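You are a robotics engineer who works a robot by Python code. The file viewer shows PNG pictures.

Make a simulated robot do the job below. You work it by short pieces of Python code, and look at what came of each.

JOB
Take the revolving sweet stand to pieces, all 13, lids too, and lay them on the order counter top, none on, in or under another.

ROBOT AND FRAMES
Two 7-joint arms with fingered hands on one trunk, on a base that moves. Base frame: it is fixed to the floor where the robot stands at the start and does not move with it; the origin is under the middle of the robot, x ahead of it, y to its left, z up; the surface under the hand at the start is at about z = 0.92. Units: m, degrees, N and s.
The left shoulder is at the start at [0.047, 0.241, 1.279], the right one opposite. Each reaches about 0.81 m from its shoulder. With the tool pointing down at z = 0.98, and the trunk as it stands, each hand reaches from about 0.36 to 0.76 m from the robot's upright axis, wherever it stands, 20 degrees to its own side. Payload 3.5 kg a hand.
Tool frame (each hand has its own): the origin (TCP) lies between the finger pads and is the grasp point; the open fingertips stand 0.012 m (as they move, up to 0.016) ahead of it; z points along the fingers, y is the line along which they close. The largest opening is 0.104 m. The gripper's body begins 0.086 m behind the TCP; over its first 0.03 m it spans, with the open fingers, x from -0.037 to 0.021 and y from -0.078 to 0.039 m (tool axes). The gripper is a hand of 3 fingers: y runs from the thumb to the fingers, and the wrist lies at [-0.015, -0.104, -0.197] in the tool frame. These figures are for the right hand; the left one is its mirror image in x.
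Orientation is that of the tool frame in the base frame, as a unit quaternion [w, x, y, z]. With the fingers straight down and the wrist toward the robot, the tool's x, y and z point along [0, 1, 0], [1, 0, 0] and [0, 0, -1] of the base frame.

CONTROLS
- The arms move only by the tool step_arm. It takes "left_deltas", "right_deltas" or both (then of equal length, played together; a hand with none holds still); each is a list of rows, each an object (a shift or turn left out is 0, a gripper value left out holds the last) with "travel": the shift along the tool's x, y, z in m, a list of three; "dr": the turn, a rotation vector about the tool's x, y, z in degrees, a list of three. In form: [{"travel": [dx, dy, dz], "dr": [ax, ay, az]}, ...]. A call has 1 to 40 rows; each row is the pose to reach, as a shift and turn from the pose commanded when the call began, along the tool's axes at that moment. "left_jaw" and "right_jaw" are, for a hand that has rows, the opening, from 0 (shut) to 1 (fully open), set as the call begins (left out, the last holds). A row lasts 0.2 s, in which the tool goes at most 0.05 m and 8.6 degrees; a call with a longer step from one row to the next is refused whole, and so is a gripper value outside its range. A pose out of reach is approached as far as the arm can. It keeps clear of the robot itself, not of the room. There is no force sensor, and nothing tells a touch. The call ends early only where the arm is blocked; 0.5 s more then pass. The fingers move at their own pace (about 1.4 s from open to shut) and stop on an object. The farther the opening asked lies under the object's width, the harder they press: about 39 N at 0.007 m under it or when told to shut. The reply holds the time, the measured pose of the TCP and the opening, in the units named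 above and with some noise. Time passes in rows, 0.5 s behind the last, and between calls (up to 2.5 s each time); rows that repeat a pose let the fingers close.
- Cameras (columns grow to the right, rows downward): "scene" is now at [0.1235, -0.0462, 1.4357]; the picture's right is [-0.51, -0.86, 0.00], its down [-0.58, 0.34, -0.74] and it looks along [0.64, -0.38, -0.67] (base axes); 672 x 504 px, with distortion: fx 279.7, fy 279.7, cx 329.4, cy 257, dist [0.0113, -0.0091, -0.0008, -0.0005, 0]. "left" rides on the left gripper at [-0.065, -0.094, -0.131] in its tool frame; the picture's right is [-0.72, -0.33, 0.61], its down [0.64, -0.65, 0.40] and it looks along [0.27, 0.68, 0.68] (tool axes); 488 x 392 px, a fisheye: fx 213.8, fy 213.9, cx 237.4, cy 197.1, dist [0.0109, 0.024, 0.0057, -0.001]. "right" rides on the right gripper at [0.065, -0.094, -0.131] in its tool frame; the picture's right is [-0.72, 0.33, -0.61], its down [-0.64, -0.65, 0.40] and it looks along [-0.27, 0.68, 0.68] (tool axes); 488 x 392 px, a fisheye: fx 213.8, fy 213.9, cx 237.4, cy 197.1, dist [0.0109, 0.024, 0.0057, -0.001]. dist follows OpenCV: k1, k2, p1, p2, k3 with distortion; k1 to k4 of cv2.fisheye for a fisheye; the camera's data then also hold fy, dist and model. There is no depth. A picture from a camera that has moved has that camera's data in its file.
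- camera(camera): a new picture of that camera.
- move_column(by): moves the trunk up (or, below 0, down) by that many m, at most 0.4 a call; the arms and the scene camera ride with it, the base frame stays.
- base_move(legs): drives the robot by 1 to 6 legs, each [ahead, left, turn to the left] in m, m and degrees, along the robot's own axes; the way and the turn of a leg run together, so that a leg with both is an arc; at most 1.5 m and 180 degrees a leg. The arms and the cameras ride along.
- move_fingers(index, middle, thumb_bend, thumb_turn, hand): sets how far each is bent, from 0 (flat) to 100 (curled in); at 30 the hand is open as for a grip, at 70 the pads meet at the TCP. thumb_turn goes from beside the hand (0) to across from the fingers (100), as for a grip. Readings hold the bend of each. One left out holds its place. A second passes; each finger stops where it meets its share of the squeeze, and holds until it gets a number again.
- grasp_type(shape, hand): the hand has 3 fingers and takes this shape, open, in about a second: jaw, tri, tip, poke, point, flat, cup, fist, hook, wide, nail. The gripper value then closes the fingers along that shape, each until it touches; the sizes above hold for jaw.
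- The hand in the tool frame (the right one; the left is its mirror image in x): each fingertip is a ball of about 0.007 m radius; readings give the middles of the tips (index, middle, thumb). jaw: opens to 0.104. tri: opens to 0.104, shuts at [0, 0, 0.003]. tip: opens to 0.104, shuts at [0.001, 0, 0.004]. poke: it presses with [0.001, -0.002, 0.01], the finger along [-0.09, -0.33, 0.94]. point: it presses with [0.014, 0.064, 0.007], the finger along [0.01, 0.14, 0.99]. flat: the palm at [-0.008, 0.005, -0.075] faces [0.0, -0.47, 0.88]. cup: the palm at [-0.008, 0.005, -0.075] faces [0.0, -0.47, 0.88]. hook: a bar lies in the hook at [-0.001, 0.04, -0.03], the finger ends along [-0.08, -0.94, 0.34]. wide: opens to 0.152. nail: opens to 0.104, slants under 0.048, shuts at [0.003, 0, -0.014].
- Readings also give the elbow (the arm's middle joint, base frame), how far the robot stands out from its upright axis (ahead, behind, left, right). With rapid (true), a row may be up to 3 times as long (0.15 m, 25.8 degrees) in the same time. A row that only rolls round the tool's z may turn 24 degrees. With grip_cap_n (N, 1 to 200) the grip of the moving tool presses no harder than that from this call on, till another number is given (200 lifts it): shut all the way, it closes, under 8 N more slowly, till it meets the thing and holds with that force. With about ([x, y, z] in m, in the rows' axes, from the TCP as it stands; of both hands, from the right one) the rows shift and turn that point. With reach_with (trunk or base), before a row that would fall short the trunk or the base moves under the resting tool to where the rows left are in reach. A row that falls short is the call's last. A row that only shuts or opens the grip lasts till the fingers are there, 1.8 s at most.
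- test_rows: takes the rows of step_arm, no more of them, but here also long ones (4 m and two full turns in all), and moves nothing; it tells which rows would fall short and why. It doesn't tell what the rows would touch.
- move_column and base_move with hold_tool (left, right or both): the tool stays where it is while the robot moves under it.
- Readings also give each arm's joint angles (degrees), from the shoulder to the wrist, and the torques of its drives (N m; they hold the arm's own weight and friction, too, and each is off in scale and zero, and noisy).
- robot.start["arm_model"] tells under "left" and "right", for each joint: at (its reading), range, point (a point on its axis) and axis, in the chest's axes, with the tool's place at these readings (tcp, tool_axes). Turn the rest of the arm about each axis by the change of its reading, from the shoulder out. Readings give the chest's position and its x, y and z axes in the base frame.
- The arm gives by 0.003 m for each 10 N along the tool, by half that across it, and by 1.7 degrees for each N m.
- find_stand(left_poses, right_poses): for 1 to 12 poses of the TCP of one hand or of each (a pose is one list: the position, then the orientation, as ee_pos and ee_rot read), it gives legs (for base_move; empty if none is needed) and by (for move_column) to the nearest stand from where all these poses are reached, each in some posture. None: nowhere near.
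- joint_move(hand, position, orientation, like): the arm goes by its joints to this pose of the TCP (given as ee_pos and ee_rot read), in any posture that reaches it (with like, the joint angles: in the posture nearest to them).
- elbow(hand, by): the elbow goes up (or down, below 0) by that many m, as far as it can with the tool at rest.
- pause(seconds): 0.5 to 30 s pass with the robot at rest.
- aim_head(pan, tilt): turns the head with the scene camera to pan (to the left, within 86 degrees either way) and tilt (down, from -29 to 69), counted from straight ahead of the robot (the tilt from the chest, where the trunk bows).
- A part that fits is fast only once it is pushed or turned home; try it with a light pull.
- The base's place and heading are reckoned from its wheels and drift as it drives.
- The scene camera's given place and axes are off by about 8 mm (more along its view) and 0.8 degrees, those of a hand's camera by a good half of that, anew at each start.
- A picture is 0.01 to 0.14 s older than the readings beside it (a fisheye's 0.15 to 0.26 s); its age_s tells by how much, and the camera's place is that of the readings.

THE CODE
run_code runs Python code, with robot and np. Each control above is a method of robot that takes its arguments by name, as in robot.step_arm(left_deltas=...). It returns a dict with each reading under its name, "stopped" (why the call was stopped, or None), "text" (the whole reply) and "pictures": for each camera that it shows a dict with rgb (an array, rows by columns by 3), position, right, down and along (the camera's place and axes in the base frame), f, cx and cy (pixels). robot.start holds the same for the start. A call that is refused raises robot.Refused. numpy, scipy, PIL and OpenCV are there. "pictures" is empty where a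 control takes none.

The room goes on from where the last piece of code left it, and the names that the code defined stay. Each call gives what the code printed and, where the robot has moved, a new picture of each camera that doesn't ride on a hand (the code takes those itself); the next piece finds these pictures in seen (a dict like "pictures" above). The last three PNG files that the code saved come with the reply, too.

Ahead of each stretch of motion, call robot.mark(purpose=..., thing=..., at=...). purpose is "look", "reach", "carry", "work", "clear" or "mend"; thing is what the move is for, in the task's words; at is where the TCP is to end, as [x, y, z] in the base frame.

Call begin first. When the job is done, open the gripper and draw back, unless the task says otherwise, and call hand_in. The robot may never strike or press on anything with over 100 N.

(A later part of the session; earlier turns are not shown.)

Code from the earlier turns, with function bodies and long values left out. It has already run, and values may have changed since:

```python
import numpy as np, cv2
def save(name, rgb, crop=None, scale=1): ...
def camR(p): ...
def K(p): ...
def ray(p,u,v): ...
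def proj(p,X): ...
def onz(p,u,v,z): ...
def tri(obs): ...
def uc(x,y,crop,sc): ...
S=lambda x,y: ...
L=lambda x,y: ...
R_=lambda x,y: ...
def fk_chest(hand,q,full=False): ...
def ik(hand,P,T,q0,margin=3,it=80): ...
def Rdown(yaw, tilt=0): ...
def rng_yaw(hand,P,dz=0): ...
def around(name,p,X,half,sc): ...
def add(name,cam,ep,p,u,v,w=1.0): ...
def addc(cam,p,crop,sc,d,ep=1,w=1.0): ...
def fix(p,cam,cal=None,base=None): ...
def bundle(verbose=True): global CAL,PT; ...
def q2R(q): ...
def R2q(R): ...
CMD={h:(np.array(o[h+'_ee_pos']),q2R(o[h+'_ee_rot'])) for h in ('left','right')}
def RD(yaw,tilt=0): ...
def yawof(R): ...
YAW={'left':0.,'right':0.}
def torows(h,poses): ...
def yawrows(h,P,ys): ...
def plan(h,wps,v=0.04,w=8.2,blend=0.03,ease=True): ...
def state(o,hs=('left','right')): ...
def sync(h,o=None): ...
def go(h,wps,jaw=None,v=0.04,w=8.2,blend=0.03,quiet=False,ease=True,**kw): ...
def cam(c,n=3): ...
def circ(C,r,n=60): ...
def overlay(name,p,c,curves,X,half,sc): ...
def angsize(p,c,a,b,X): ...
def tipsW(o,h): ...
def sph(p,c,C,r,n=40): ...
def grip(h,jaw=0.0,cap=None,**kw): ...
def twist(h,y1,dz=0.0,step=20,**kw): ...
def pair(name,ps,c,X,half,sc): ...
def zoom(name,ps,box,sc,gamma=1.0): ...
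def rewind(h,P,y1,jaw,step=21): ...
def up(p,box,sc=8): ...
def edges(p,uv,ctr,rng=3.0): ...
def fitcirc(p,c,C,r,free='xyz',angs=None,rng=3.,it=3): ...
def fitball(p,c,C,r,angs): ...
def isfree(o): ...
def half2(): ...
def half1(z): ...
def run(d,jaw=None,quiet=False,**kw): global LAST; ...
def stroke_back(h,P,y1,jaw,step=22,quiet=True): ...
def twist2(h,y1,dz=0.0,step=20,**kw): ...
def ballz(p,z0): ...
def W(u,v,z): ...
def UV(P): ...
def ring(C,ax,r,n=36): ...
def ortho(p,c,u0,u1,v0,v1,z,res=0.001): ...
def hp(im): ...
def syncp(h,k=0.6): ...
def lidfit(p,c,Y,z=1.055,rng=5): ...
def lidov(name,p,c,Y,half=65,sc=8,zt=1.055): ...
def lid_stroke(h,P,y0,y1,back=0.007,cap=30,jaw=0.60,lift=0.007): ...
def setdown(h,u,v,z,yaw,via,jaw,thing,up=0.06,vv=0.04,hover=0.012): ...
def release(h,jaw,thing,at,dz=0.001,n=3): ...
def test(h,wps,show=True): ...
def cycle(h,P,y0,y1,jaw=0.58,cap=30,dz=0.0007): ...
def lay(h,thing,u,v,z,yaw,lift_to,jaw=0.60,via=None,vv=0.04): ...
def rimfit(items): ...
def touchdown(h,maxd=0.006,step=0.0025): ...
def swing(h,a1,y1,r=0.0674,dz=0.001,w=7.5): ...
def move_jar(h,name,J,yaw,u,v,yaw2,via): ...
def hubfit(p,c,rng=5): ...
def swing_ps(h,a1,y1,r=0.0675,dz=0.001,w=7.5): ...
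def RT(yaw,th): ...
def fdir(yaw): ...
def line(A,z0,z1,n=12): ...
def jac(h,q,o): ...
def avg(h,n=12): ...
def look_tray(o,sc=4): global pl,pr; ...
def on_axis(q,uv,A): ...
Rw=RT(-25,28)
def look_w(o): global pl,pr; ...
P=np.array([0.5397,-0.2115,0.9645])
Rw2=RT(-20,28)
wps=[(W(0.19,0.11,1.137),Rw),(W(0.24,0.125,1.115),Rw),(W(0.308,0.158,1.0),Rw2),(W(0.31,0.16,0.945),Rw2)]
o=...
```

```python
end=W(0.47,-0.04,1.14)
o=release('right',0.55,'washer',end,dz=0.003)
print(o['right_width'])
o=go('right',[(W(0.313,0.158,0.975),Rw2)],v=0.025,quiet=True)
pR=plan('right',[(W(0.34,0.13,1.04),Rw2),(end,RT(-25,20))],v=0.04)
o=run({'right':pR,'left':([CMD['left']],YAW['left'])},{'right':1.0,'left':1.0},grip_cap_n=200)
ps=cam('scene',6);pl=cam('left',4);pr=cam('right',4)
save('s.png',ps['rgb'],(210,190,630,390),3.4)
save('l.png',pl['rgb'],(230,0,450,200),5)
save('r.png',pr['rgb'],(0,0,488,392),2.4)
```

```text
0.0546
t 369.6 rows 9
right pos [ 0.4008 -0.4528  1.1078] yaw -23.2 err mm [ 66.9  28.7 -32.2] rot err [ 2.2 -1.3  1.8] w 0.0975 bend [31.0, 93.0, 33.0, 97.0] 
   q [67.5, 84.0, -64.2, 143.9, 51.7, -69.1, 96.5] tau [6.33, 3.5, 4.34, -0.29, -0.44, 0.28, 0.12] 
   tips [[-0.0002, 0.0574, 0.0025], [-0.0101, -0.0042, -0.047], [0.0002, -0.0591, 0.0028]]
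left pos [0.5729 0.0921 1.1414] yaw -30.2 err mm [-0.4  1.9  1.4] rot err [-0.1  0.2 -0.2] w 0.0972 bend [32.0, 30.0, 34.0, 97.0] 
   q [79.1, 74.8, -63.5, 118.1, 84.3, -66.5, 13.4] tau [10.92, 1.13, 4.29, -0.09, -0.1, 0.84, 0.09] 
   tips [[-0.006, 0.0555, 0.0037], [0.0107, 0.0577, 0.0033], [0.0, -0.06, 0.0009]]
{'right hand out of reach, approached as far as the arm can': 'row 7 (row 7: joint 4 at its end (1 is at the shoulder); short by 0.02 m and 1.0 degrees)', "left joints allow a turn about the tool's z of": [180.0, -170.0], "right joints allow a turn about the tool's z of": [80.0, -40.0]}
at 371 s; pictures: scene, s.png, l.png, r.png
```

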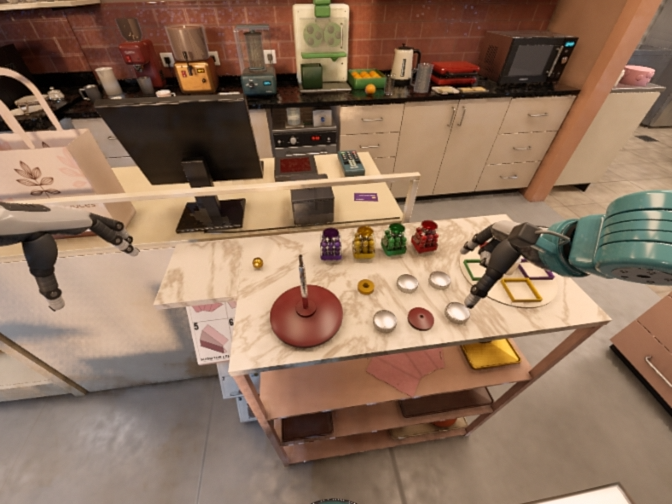

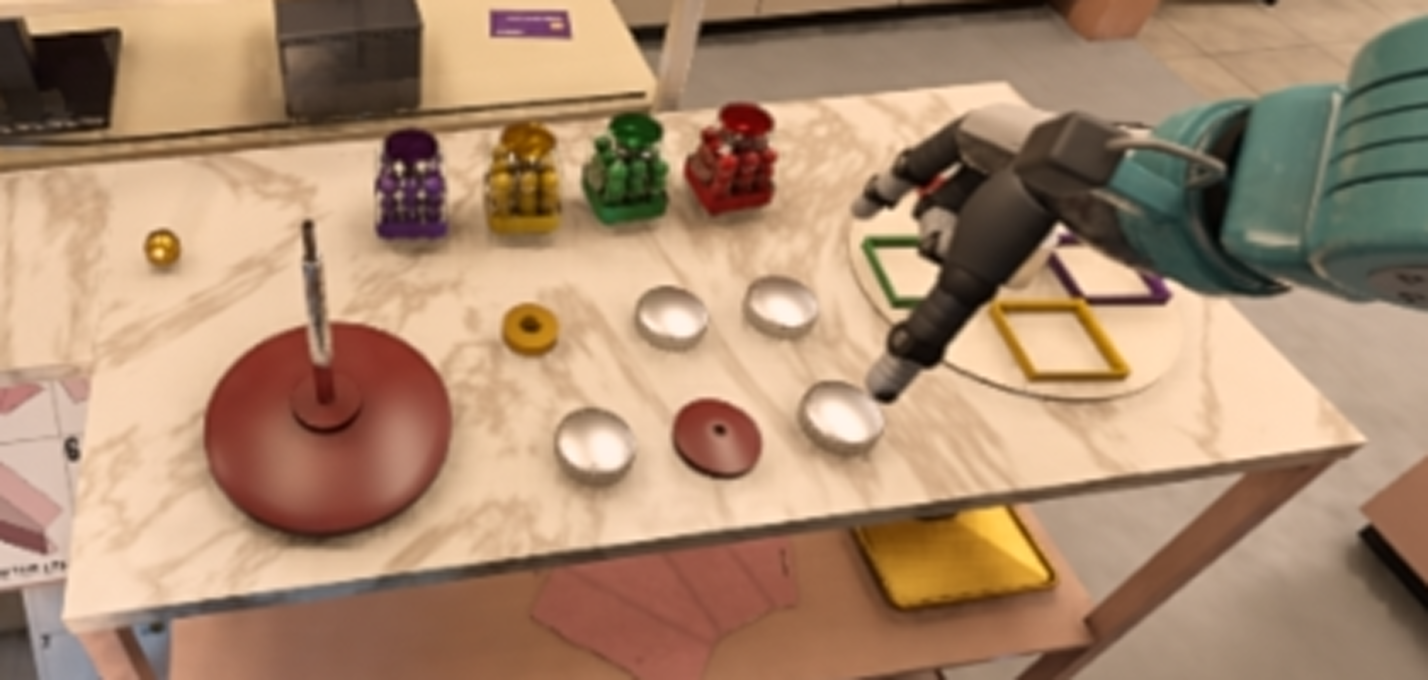

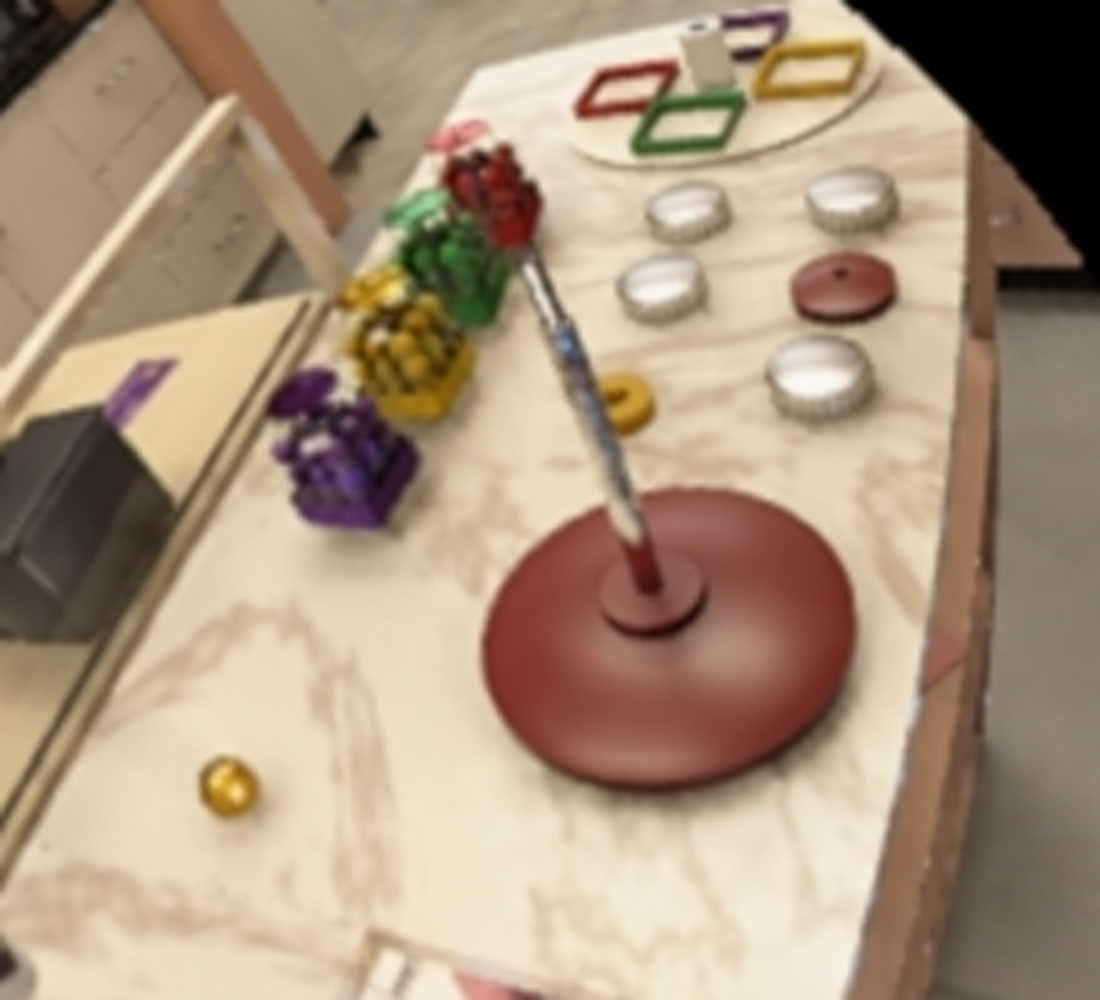

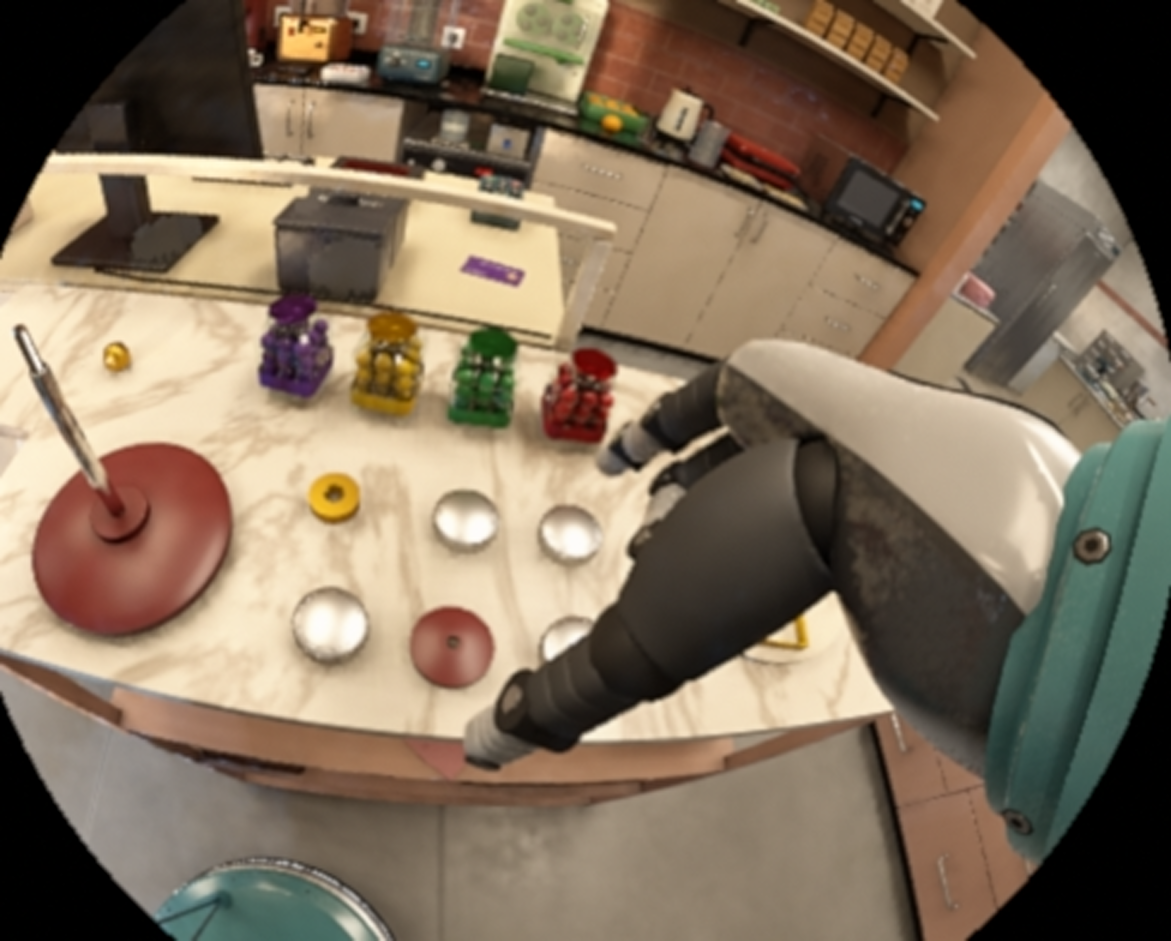

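Request:
hand_in()

```text
Handed in.
```

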